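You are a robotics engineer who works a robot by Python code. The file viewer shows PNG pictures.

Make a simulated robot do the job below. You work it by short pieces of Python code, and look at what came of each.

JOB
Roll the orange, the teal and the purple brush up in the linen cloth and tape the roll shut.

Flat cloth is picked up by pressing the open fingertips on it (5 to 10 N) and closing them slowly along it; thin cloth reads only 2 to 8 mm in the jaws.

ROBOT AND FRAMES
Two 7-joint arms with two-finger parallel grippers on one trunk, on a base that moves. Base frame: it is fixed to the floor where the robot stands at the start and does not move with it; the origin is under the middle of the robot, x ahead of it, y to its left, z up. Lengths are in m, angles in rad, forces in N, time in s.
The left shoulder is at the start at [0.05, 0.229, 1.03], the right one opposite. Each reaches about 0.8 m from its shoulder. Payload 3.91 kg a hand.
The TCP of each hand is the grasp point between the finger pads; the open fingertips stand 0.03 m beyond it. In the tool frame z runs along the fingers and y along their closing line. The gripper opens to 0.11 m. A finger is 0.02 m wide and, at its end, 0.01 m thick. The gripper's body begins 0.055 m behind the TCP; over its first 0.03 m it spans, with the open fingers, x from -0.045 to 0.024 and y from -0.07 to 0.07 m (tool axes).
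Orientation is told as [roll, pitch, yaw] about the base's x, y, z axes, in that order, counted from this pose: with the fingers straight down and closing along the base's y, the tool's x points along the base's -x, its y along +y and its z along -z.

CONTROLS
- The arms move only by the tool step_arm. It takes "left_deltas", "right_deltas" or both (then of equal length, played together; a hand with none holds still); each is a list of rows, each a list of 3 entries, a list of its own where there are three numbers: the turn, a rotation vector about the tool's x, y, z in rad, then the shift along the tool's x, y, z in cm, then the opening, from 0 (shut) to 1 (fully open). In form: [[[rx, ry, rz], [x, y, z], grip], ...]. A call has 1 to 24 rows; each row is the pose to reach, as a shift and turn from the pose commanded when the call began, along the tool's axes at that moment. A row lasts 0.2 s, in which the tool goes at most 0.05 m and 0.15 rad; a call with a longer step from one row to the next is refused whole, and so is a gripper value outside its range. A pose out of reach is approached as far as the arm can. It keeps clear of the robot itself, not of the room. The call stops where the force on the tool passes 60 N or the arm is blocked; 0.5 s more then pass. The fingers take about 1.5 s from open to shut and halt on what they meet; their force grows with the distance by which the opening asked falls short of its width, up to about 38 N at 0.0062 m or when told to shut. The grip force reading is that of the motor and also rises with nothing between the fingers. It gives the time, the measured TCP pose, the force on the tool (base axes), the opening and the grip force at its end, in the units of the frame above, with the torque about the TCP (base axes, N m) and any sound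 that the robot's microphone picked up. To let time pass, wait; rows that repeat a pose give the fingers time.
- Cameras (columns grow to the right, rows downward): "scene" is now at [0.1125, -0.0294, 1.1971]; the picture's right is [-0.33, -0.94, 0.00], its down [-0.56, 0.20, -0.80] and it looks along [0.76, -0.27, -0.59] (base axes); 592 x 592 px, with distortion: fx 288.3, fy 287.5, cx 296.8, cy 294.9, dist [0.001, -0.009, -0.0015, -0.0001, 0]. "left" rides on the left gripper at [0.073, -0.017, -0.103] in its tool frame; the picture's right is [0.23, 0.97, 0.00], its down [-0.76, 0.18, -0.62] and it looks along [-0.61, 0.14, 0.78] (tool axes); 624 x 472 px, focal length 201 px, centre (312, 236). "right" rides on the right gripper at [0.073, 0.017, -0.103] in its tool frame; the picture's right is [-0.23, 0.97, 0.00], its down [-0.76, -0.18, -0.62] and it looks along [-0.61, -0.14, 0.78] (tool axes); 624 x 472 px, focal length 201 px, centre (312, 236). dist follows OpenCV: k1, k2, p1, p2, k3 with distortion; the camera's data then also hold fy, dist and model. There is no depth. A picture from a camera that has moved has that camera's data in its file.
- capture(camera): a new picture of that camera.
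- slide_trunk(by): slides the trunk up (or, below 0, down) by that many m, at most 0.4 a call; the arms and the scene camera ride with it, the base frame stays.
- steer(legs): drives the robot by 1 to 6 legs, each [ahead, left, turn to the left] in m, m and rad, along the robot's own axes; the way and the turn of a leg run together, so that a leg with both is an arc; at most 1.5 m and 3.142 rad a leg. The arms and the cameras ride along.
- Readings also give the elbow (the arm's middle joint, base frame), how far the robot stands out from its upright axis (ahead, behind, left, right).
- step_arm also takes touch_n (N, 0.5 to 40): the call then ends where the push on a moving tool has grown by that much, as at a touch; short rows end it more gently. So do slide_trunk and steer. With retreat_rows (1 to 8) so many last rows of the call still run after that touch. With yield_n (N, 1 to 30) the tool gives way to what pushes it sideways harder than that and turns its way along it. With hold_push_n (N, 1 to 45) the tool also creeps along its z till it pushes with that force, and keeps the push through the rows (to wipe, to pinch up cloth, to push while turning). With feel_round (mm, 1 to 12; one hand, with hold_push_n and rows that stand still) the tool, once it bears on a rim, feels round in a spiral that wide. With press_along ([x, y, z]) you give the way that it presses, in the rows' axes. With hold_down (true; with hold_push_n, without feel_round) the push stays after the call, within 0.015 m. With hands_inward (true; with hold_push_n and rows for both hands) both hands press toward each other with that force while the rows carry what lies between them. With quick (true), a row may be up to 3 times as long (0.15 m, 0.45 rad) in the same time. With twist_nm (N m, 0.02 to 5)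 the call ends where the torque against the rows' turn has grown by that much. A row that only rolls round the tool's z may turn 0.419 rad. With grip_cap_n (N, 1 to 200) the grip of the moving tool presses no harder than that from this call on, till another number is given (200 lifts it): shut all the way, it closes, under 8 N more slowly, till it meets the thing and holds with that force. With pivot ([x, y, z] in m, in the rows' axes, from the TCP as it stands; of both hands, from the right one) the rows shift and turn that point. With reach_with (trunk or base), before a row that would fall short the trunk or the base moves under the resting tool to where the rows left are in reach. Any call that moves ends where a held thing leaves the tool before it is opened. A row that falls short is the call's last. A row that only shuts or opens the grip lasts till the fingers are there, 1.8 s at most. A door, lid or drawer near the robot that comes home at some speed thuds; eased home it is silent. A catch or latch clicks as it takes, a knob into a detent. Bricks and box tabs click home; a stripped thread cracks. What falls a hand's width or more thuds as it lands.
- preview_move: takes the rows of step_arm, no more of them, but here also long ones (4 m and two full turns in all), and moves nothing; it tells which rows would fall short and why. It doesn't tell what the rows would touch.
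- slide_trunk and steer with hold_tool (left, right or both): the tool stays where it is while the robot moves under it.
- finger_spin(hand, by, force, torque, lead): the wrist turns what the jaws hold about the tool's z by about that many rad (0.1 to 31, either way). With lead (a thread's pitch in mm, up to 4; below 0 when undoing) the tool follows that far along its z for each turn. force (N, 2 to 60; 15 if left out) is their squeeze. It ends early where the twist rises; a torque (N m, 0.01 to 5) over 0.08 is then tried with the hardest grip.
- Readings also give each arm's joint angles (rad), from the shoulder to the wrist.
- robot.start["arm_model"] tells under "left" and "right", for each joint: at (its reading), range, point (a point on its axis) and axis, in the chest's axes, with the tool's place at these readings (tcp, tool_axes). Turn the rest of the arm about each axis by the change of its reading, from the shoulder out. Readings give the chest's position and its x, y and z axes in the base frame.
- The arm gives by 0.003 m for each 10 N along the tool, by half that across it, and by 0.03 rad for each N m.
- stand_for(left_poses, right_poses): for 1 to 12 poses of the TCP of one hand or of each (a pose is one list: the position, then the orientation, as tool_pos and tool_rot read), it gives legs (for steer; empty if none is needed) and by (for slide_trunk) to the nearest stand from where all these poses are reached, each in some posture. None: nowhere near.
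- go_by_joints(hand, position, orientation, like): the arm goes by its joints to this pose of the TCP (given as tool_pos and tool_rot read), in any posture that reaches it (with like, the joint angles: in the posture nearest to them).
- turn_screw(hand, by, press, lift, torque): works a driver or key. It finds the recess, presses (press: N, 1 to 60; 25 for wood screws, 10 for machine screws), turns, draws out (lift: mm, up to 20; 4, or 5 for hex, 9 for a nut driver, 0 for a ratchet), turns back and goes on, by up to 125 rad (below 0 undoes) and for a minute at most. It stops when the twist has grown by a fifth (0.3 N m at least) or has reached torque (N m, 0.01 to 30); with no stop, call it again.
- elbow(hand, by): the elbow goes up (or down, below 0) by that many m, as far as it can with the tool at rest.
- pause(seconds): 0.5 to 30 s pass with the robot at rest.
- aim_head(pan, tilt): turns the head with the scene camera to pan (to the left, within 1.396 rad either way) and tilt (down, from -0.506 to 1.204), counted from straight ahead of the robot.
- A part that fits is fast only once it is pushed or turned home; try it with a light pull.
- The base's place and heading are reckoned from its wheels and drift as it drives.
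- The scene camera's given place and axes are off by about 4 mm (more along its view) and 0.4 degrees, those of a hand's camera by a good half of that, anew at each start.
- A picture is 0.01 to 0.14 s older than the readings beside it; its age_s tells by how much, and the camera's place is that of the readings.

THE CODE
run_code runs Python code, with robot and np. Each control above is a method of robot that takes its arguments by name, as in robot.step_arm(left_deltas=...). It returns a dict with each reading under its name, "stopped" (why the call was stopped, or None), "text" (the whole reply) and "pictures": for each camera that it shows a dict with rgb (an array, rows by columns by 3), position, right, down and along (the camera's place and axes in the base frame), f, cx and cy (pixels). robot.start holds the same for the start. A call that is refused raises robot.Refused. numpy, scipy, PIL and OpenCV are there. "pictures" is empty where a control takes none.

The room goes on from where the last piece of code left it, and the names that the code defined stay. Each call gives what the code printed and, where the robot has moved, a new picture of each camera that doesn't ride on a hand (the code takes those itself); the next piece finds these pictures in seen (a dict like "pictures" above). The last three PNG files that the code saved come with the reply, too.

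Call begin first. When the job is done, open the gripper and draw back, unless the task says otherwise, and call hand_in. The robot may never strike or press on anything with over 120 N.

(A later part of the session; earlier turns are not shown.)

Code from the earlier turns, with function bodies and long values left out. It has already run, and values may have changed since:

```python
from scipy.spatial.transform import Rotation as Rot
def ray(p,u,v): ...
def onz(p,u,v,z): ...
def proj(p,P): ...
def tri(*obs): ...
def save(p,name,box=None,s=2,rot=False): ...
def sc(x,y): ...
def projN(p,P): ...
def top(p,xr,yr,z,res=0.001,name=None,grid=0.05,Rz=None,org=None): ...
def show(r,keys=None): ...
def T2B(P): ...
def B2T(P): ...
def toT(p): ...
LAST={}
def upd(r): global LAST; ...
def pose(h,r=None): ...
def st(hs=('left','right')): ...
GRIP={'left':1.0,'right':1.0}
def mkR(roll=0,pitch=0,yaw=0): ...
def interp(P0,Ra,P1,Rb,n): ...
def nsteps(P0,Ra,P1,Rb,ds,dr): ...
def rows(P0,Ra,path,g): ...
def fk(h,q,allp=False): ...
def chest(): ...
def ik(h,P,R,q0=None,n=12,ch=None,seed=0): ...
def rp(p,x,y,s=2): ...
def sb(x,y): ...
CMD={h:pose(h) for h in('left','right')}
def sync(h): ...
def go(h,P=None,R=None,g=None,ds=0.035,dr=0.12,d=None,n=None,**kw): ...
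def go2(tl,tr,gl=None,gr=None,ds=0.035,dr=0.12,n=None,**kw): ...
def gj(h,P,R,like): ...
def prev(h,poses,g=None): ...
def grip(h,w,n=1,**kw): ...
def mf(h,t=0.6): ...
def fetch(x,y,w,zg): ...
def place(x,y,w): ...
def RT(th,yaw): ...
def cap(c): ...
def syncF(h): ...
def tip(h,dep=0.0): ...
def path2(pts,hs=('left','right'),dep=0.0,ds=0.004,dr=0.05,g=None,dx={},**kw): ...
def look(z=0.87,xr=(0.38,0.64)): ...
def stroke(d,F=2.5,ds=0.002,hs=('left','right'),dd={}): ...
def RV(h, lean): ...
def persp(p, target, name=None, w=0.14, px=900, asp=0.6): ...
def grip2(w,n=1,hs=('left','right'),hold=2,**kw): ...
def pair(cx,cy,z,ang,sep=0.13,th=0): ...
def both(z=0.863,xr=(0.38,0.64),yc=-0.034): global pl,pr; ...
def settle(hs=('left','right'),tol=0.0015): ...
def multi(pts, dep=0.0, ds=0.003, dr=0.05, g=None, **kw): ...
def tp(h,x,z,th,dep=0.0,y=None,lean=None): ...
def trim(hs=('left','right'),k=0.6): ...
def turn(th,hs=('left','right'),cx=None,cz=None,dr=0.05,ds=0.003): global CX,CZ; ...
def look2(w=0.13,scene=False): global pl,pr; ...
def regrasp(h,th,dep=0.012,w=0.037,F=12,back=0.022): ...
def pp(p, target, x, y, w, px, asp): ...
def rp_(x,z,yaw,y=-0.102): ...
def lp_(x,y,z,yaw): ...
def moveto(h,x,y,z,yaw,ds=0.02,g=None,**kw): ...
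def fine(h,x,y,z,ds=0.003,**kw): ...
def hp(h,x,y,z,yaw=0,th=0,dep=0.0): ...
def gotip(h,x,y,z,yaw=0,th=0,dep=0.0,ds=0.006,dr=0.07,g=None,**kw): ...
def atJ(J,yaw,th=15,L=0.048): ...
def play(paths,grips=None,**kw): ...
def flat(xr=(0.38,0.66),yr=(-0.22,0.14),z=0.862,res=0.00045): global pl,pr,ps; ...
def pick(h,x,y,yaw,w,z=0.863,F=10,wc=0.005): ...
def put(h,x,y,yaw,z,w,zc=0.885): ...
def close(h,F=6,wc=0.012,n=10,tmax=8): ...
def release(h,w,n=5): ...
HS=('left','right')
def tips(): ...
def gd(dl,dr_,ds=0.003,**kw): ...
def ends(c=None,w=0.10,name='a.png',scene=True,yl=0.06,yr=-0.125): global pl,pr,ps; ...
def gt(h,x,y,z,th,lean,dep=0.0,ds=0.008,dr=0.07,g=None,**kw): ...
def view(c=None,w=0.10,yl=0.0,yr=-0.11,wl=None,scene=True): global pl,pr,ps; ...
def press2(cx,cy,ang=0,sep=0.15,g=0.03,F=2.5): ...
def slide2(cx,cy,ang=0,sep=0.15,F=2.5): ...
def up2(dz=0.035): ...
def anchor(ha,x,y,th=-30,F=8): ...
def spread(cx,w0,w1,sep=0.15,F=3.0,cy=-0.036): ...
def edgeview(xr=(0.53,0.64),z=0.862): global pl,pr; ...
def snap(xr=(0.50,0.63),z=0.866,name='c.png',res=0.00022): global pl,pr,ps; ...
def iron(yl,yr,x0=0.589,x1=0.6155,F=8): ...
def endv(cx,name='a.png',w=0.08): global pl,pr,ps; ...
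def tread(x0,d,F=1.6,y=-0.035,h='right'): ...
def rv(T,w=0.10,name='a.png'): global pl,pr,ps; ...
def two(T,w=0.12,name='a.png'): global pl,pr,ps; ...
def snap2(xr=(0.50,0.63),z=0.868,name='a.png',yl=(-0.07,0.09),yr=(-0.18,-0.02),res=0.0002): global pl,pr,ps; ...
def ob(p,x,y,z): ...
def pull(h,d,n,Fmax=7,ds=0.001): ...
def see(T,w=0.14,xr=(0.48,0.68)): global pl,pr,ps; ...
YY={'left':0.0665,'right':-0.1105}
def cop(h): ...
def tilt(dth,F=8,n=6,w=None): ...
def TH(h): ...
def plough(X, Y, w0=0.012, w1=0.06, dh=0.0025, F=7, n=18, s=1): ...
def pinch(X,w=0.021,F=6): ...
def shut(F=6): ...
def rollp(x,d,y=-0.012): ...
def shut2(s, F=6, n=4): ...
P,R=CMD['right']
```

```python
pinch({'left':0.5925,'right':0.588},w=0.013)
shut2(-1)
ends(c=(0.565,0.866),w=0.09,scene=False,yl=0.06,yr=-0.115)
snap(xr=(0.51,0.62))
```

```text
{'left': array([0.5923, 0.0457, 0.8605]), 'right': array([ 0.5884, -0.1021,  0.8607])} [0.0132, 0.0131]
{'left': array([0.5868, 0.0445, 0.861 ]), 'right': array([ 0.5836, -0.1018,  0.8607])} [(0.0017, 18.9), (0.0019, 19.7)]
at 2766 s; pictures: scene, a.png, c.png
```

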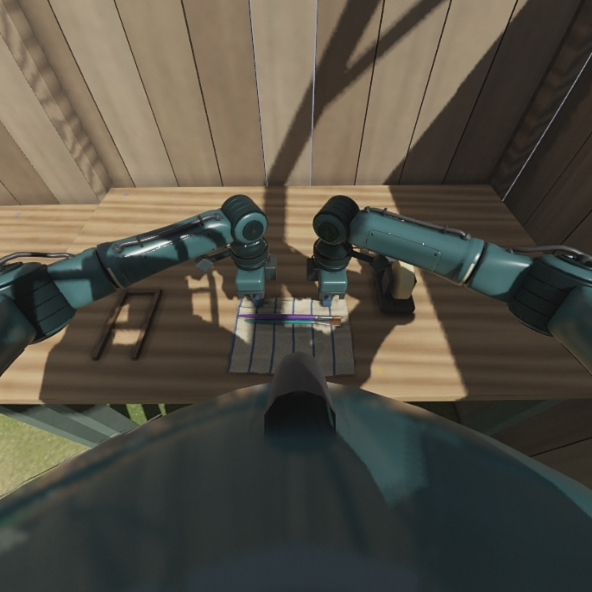

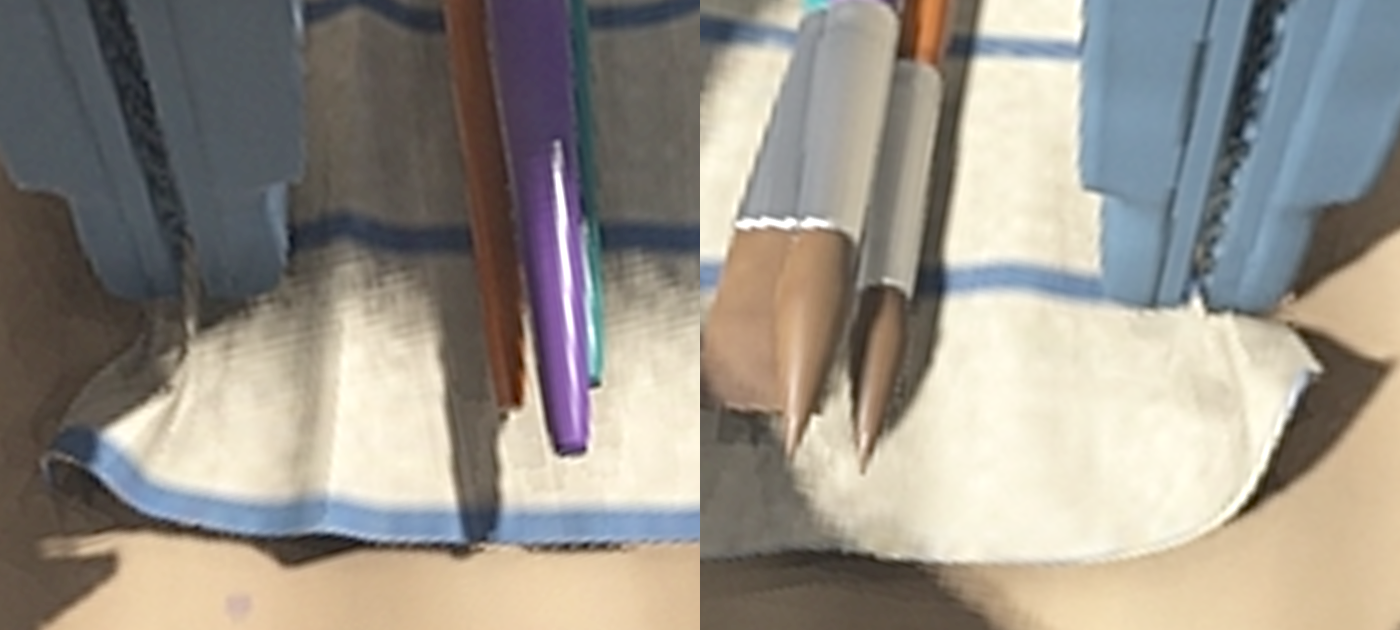

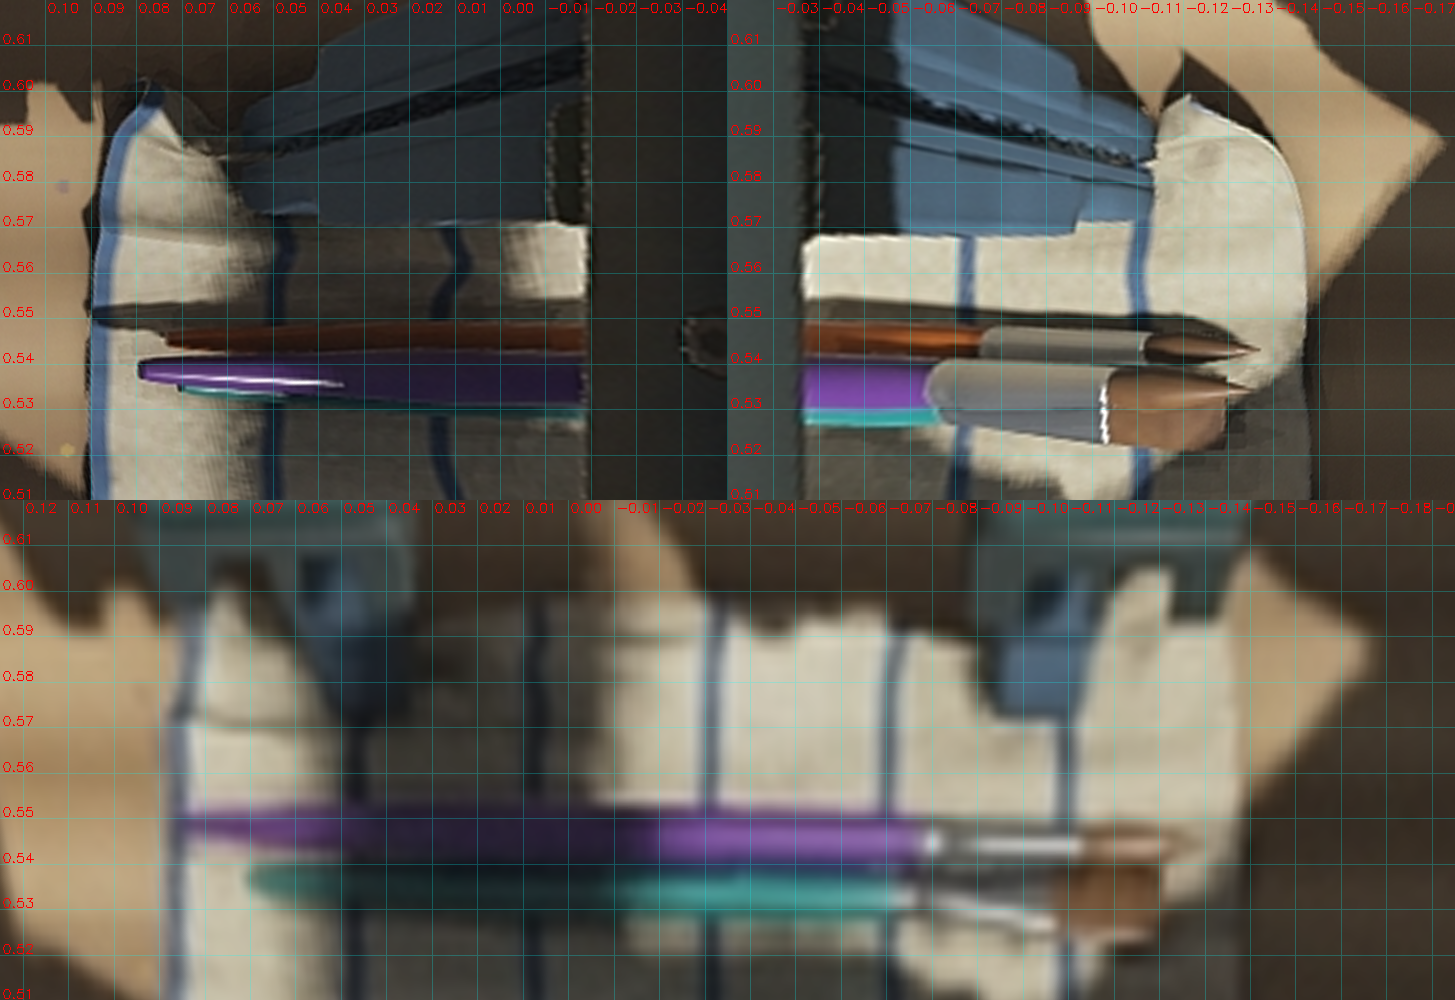

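```python
XO={'left':0.546,'right':0.543}
path2([(0.0385,0.870,0),(0.0345,0.880,0),(0.0285,0.887,0),(0.0225,0.892,0),(0.016,0.895,-3),(0.0055,0.8965,-8),(-0.003,0.896,-18),(-0.0095,0.893,-30)],ds=0.002,dr=0.035,dx=XO);settle()
print(tips(),[LAST[h+'_opening'] for h in HS])
ends(c=(0.54,0.875),w=0.08,scene=True,yl=0.07,yr=-0.125)
```

```text
{'left': array([0.5348, 0.0465, 0.891 ]), 'right': array([ 0.5319, -0.1017,  0.8911])} [0.0018, 0.0019]
at 2776 s; pictures: scene, a.png, b.png
```

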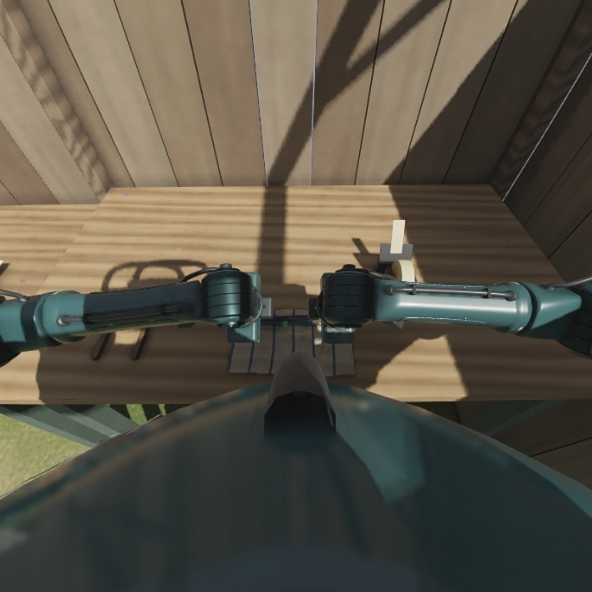

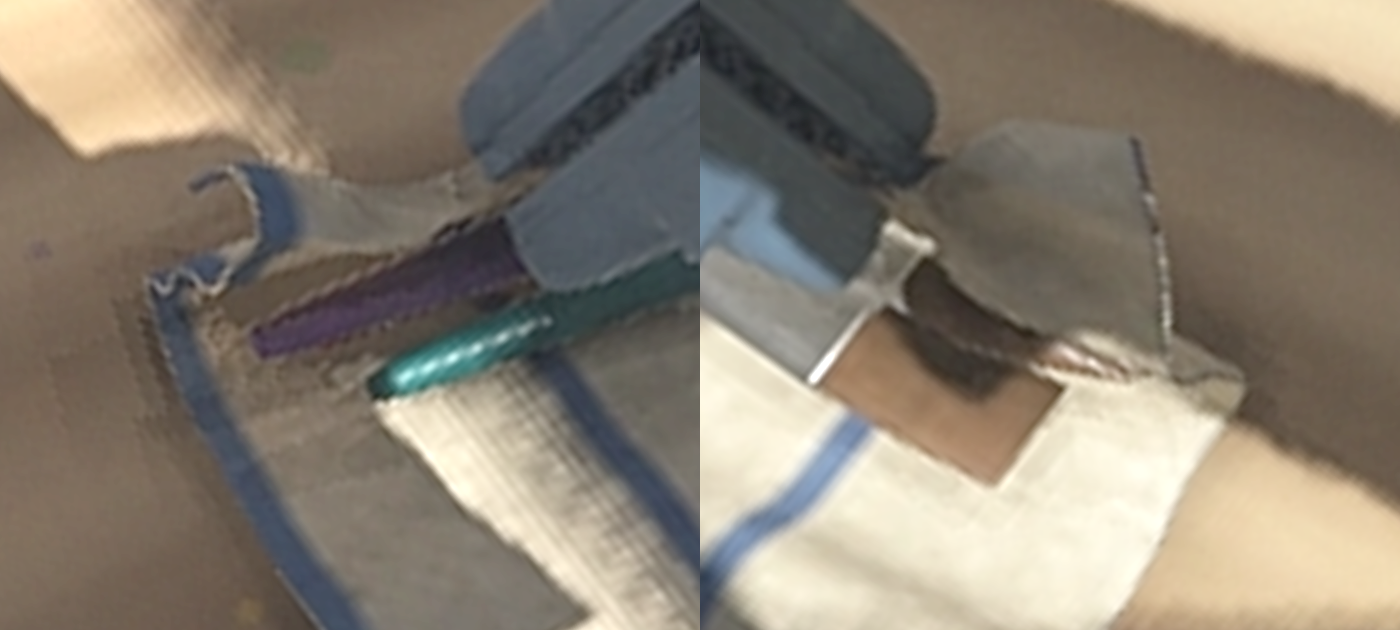

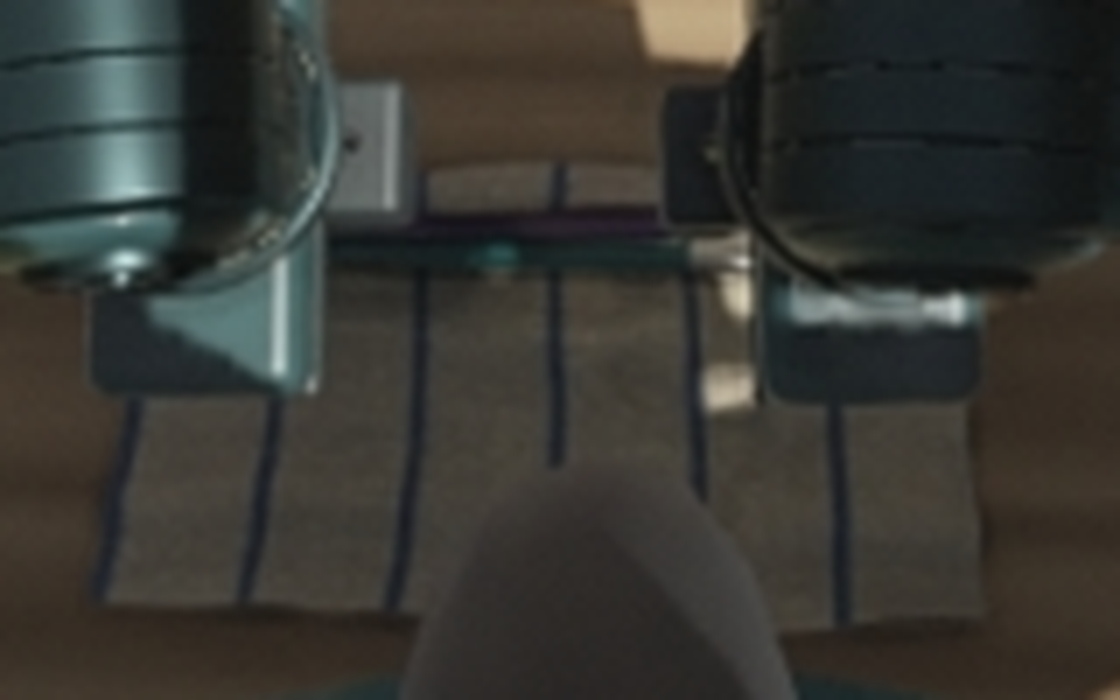

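```python
path2([(-0.0150,0.889,-42),(-0.0205,0.8828,-52)],ds=0.0015,dr=0.03,dx=XO);settle()
print(tips(),[LAST[h+'_opening'] for h in HS],[mf(h) for h in HS])
ends(c=(0.535,0.873),w=0.08,scene=True,yl=0.07,yr=-0.125)
```

```text
{'left': array([0.5235, 0.0476, 0.8824]), 'right': array([ 0.5205, -0.1027,  0.8807])} [0.0018, 0.0019] [array([-0.  ,  0.33, -0.08]), array([-0.03, -0.41,  0.35])]
at 2782 s; pictures: scene, a.png, b.png
```

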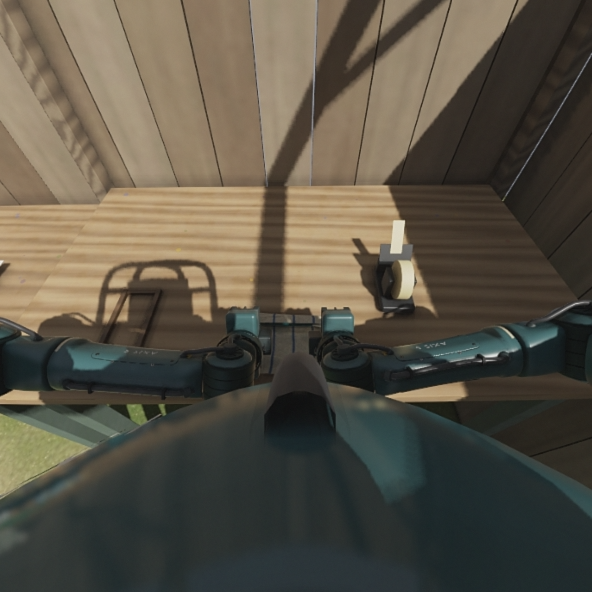

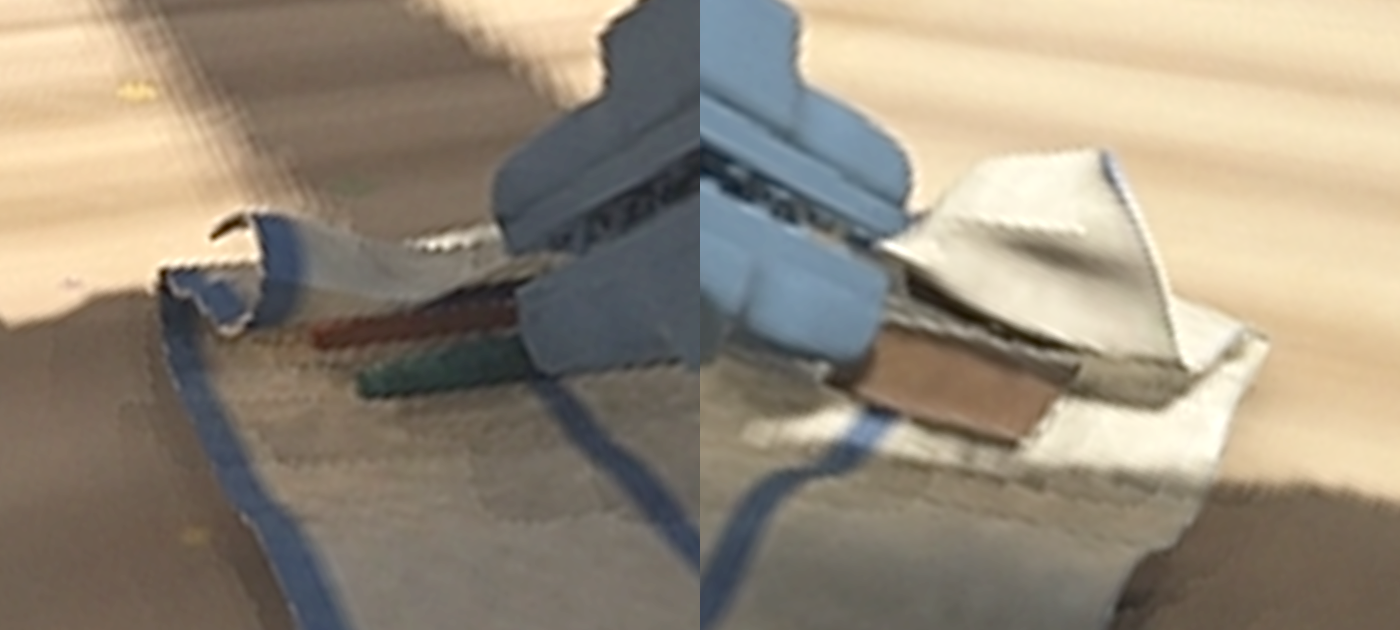

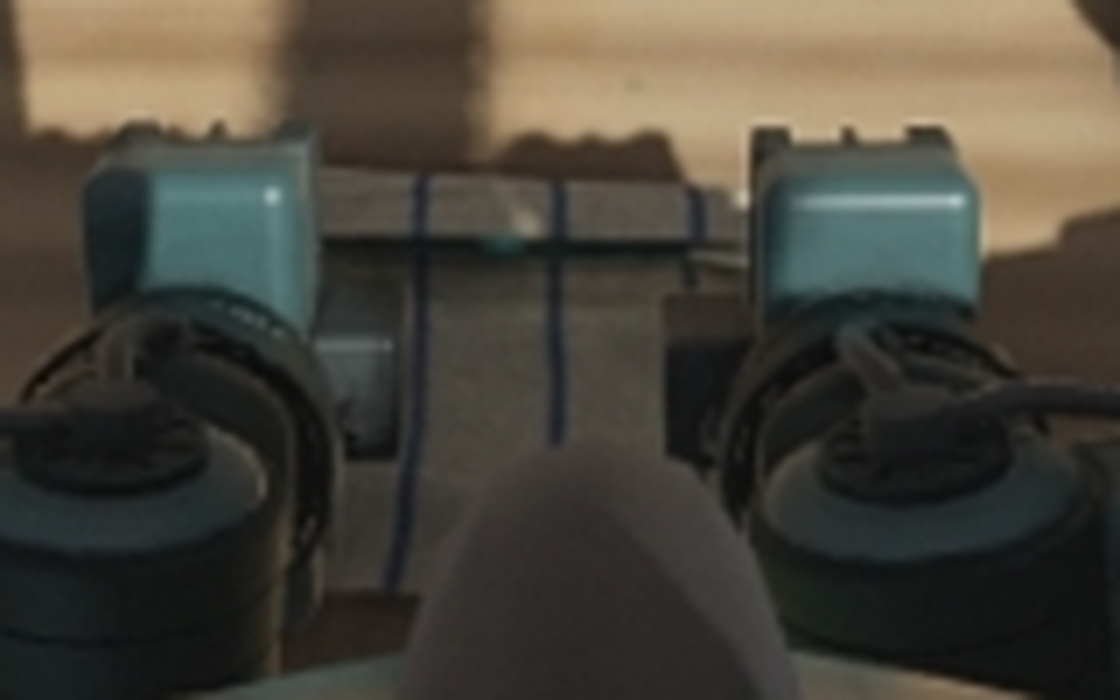

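```python
for h in HS: GRIP[h]=0.001/0.11
grip2(0.012,n=2,hold=3);settle()
z=CMD['left'][1][:,2]
d=-0.012*z*[1,0,1]+np.array([-0.012,0,-0.001]);gd(d,d,ds=0.002)
d=-0.015*z*[1,0,1]+np.array([-0.004,0,0.004]);gd(d,d,ds=0.004)
go2(tp('left',0.51,0.93,-10,y=0.06),tp('right',0.51,0.93,-10,y=-0.115),gl=0.5,gr=0.5,ds=0.01)
gt('right',0.535,-0.13,0.925,0,15,g=0.09,ds=0.015);gt('left',0.54,0.085,0.915,0,45,g=0.09);settle()
ends(c=(0.535,0.872),w=0.075,scene=False,yl=0.075,yr=-0.13)
snap(xr=(0.48,0.59),z=0.872)
```

```text
at 2797 s; pictures: scene, a.png, c.png
```

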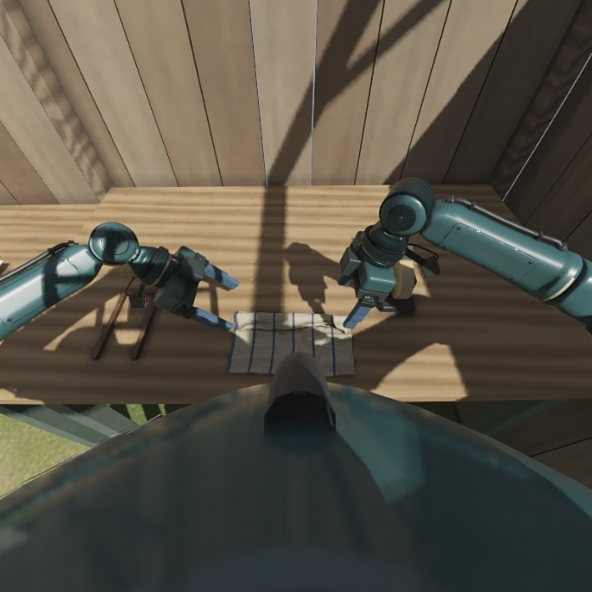

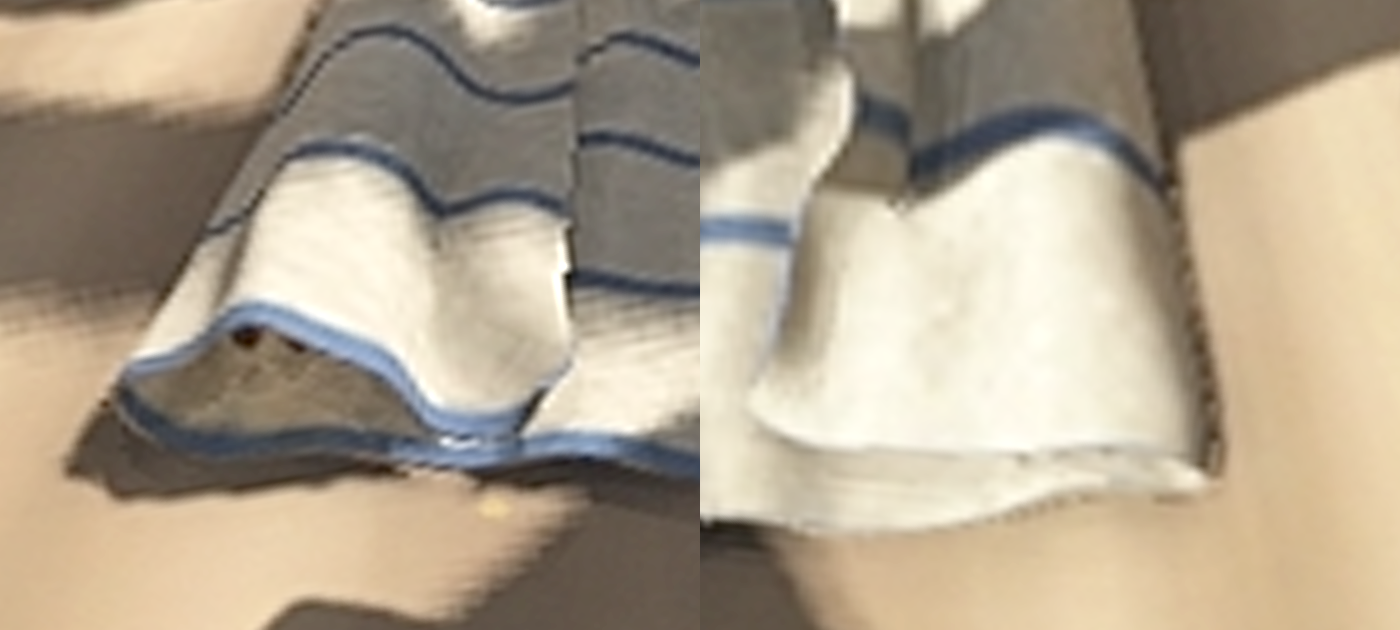

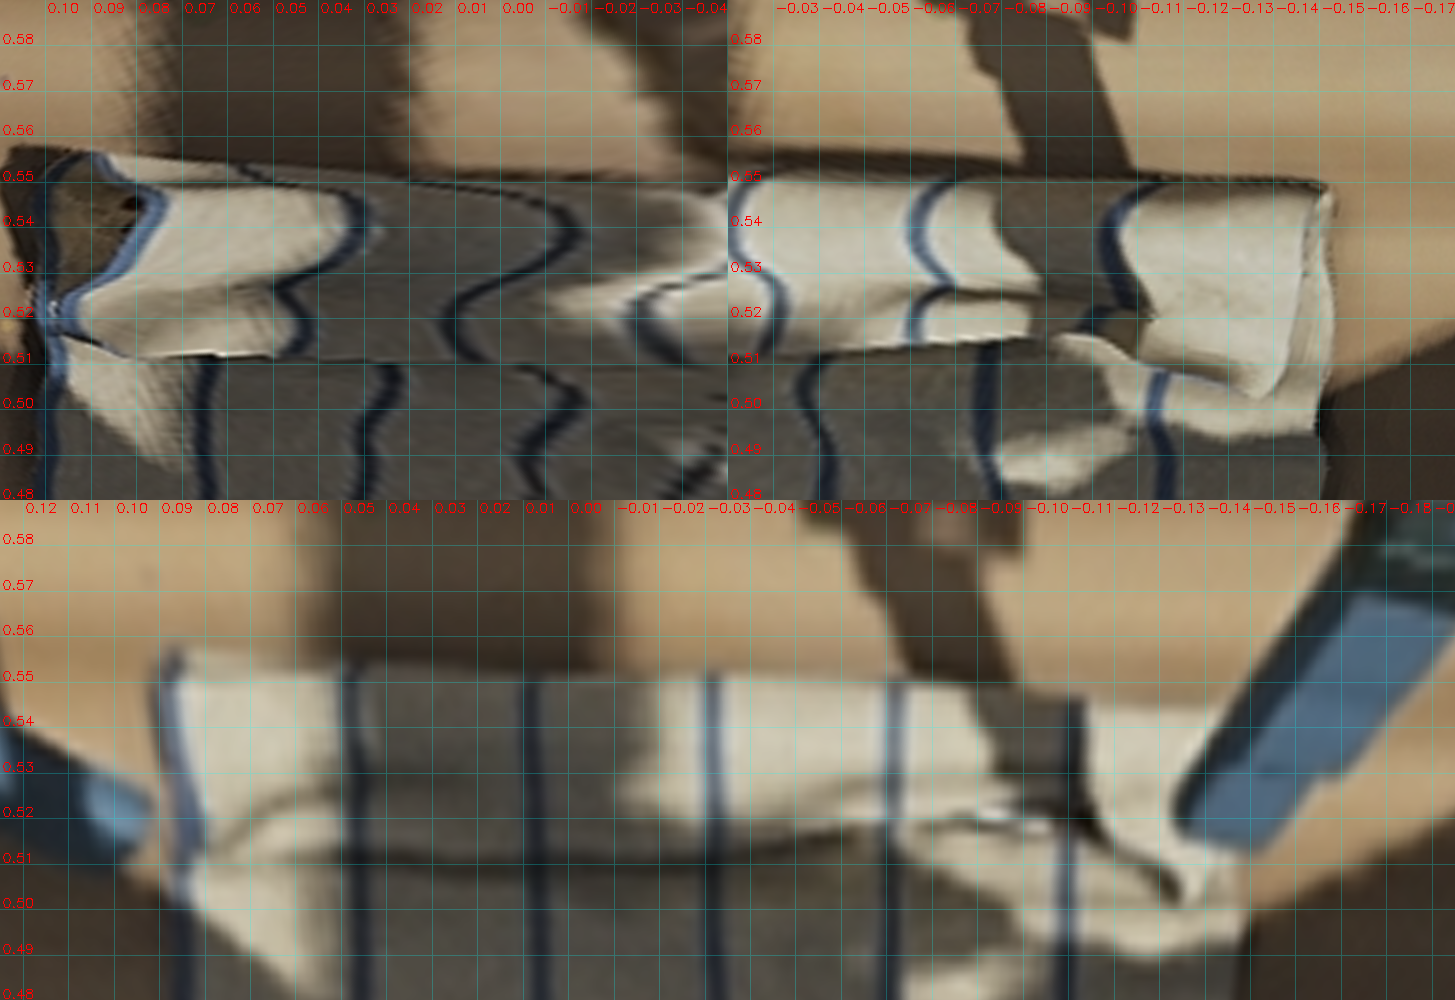

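```python
gt('left',0.50,0.07,0.93,0,0,g=0.09,ds=0.012);gt('right',0.50,-0.12,0.93,0,0,g=0.09,ds=0.012)
go2(tp('left',0.435,0.915,0),tp('right',0.435,0.915,0),gl=0.9,gr=0.9,ds=0.015);settle()
snap2(xr=(0.385,0.50),z=0.862,yl=(-0.03,0.10),yr=(-0.16,-0.03))
ends(c=(0.44,0.862),w=0.10,scene=False,yl=0.06,yr=-0.115,name='b.png')
```

```text
at 2803 s; pictures: scene, a.png, b.png
```

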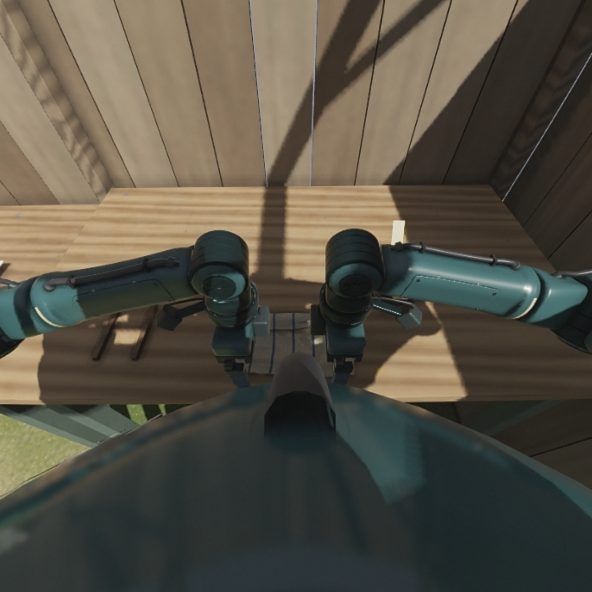

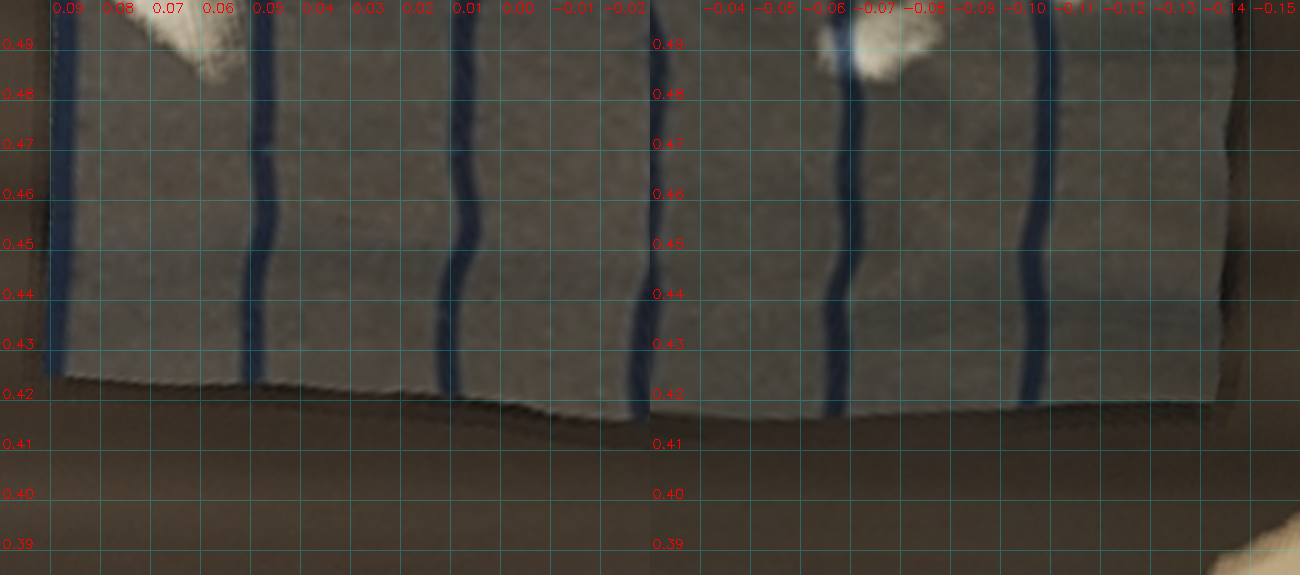

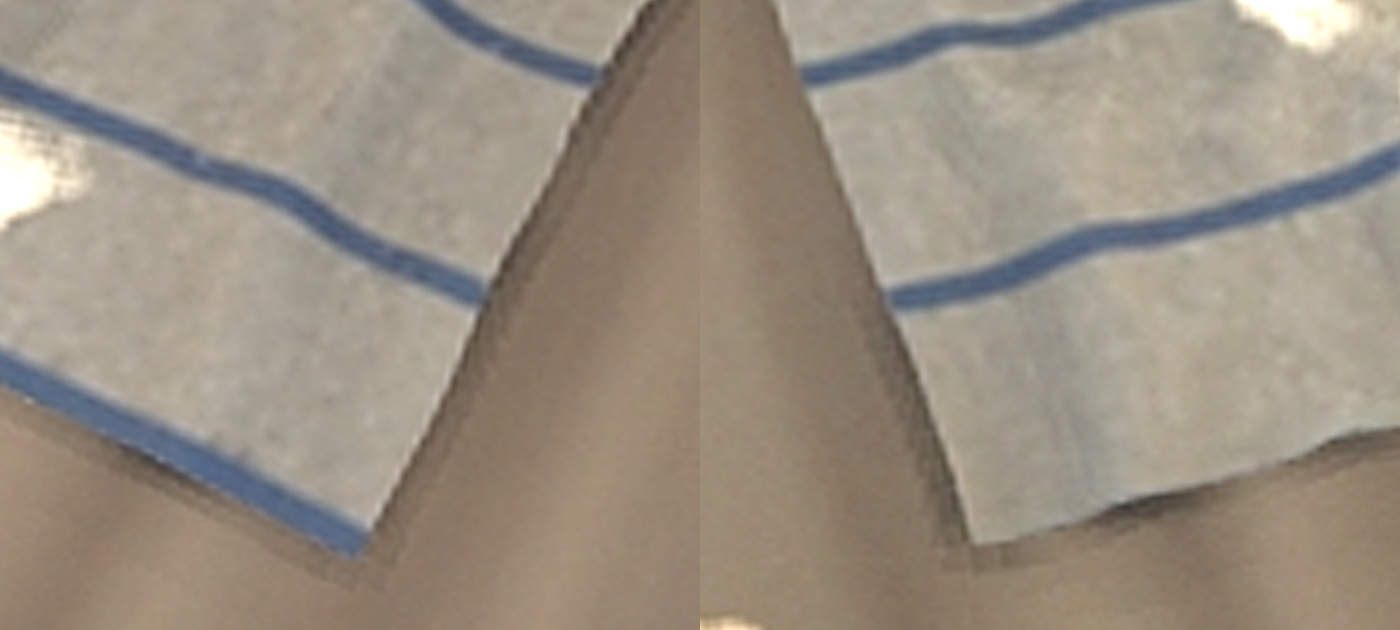

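```python
YY['left']=0.054;YY['right']=-0.106
pinch({'left':0.4365,'right':0.4305},w=0.017)
ends(c=(0.433,0.864),w=0.06,scene=False,yl=0.06,yr=-0.11,name='b.png')
shut2(+1,n=5)
ends(c=(0.44,0.864),w=0.07,scene=False,yl=0.065,yr=-0.12)
```

```text
{'left': array([0.4361, 0.0557, 0.8614]), 'right': array([ 0.4296, -0.1071,  0.8621])} [0.0175, 0.0175]
{'left': array([0.4432, 0.0549, 0.8614]), 'right': array([ 0.4376, -0.1063,  0.8615])} [(0.0, 13.7), (0.0015, 19.6)]
at 2811 s; pictures: scene, b.png, a.png
```

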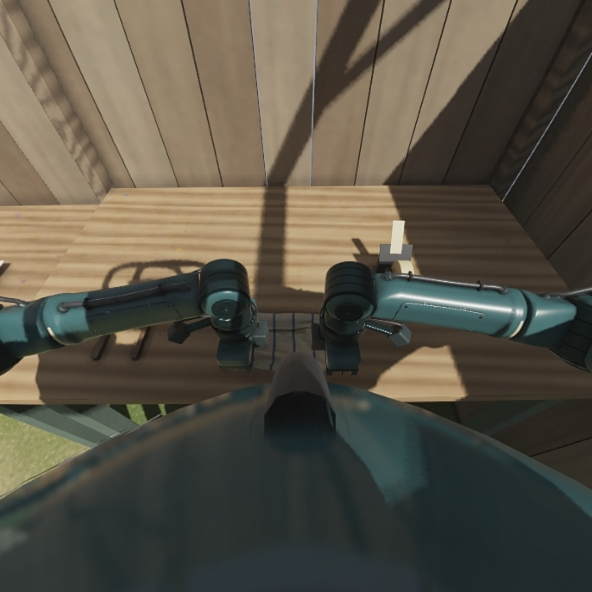

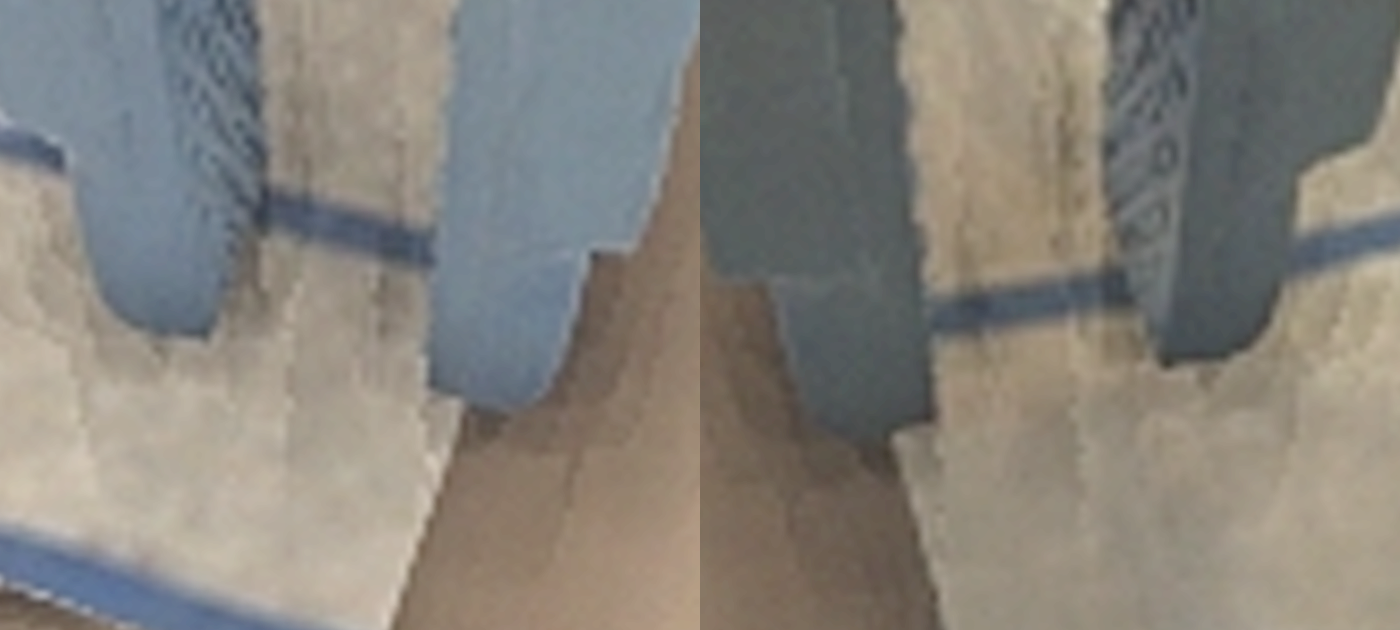

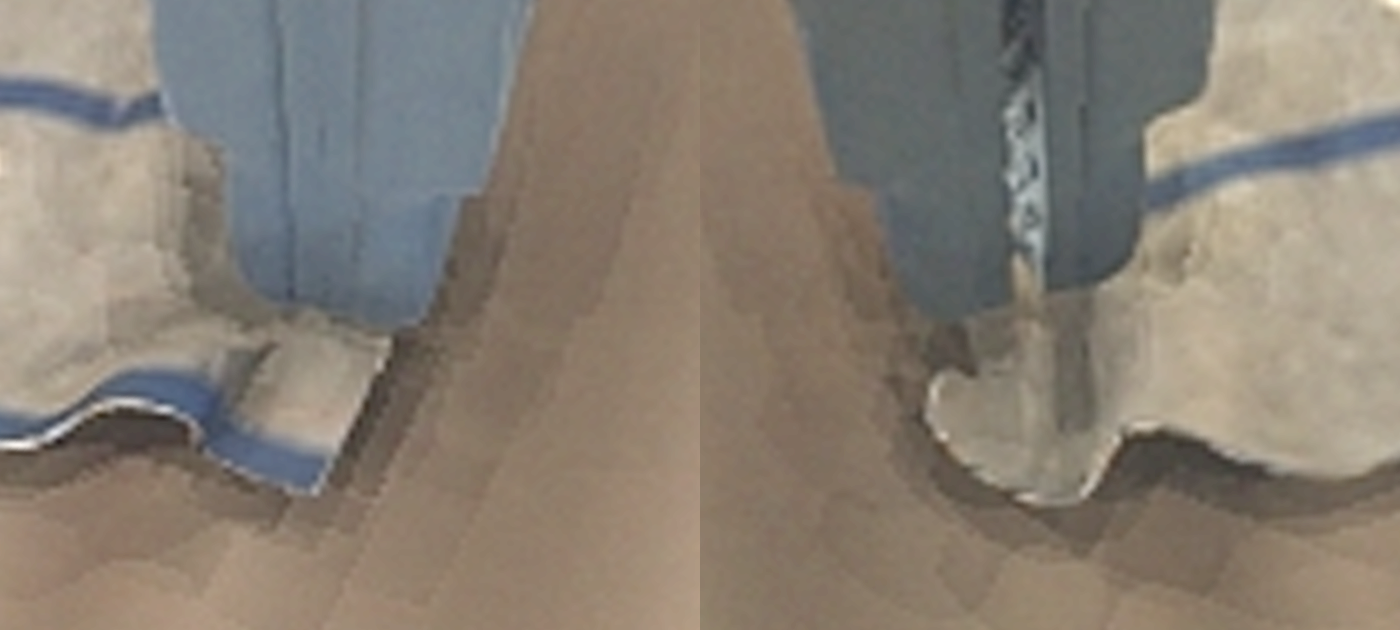

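```python
go('left',d=[0,0,0.014],ds=0.004);sync('left')
grip('left',0.02,n=1);settle(['left'])
pl=cap('left');top(pl,(0.41,0.49),(0.0,0.10),0.862,res=0.00012,grid=0.01,name='a.png');print(tips(),TH('left'),TH('right'))
```

```text
{'left': array([0.443 , 0.0551, 0.8718]), 'right': array([ 0.4377, -0.1063,  0.8615])} 0.06 0.0
at 2813 s; pictures: scene, a.png
```

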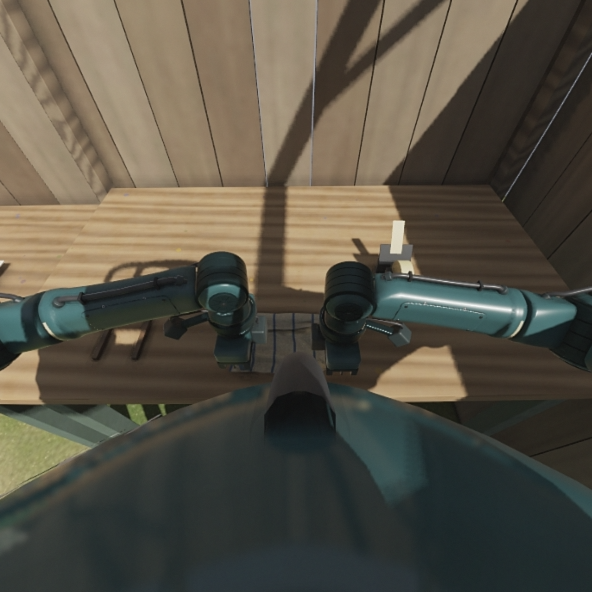

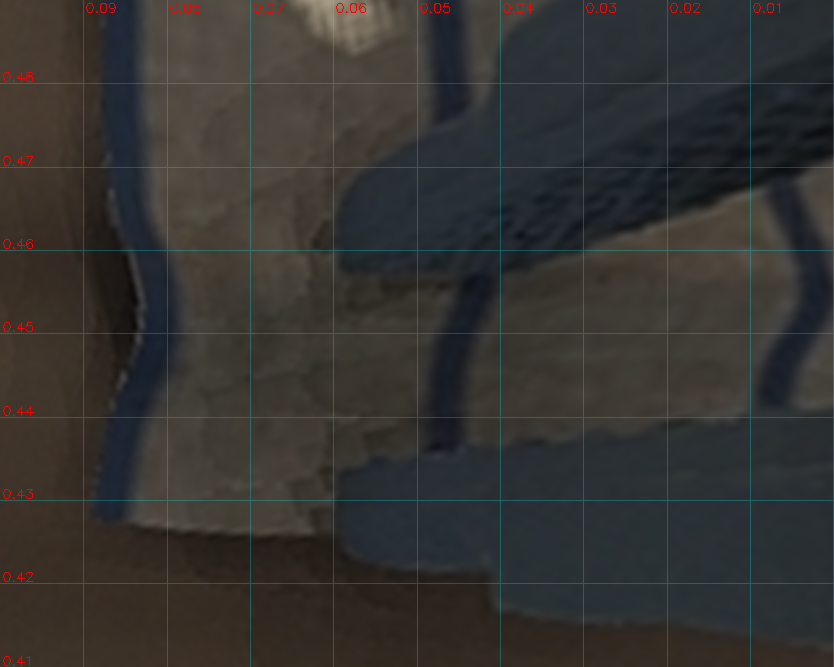

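```python
def pinch1(h,x,y,w=0.021,F=8,s=0.5,n=12,th=0):
    gt(h,x,y,0.872,th,0,g=w,ds=0.004,grip_cap_n=200);settle([h]);trim([h],0.6)
    fine(h,x,y,0.866)
    play({h:[CMD[h]]*10},hold_push_n=F);syncF(h);print(tip(h),cop(h))
    w=LAST[h+'_opening']
    P={h:[(CMD[h][0]+[s*(w-0.002)/2*min(1,(k+1)/n),0,0],CMD[h][1]) for k in range(n+5)]}
    G={h:[w/0.11*max(0,1-(k+1)/n) for k in range(n+5)]}
    play(P,G,hold_push_n=F,grip_cap_n=20);syncF(h)
    print(tip(h),LAST[h+'_opening'],LAST[h+'_gripper_force'])
pinch1('left',0.4425,0.054,th=0.5)
print([(LAST[h+'_opening'],LAST[h+'_gripper_force']) for h in HS])
ends(c=(0.445,0.864),w=0.07,scene=False,yl=0.065,yr=-0.12)
```

```text
[0.4432 0.0539 0.8602] (array([-0.9,  1.4,  6.7]), array([0.  , 0.  , 0.01]), np.float64(0.0041))
[0.4476 0.0531 0.8614] 0.002 19.6
[(0.002, 19.6), (0.0015, 19.3)]
at 2830 s; pictures: scene, a.png
```

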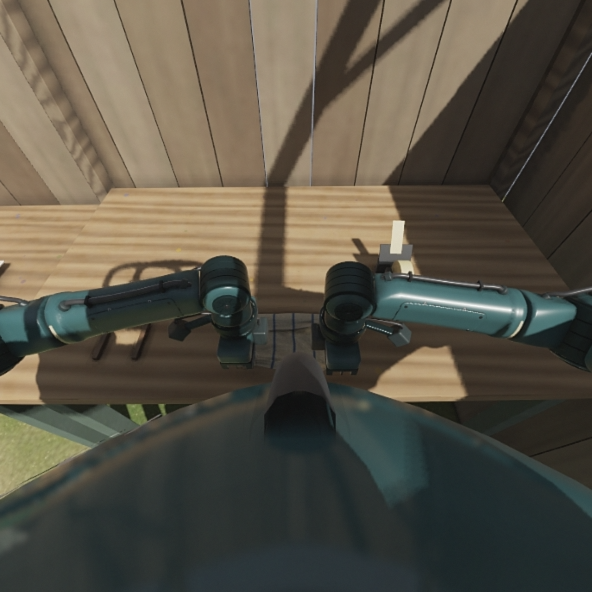

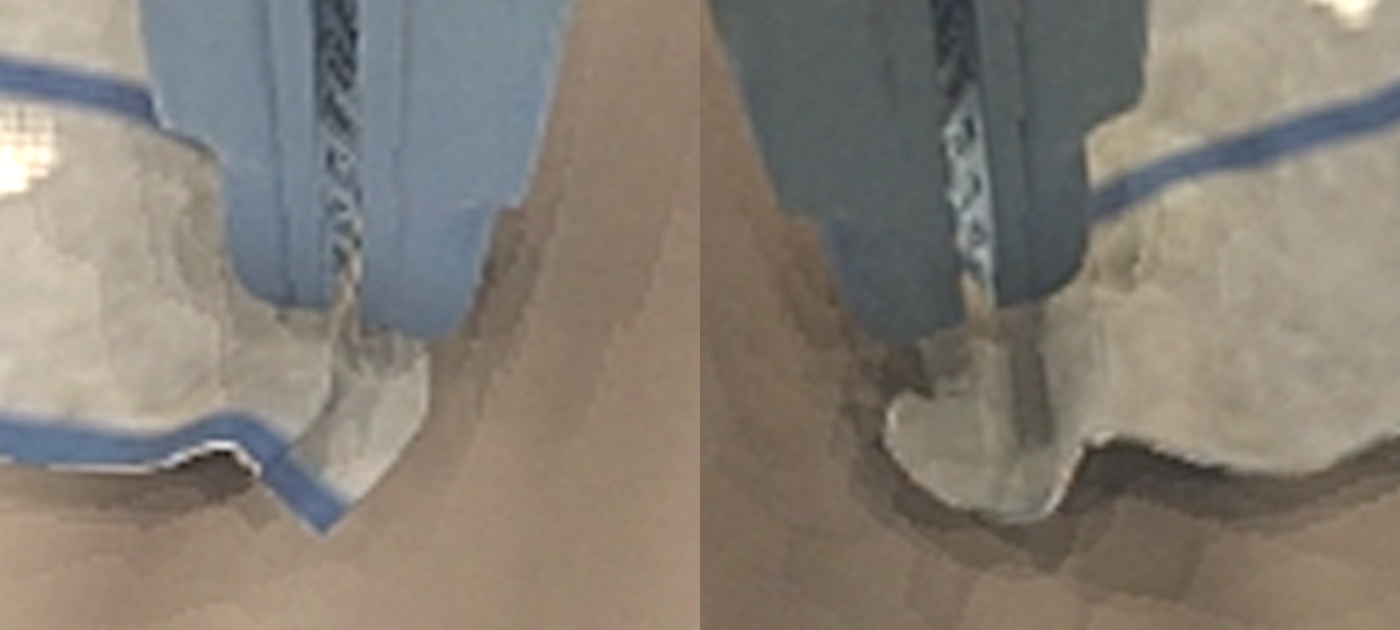

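```python
gd([0.0005,0,0.012],[0.0005,0,0.012],ds=0.003);settle();print(tips(),[LAST[h+'_opening'] for h in HS])
snap(xr=(0.43,0.57),z=0.868,res=0.00025)
```

```text
{'left': array([0.4486, 0.054 , 0.8689]), 'right': array([ 0.4375, -0.1068,  0.8714])} [0.002, 0.0012]
at 2832 s; pictures: scene, c.png
```

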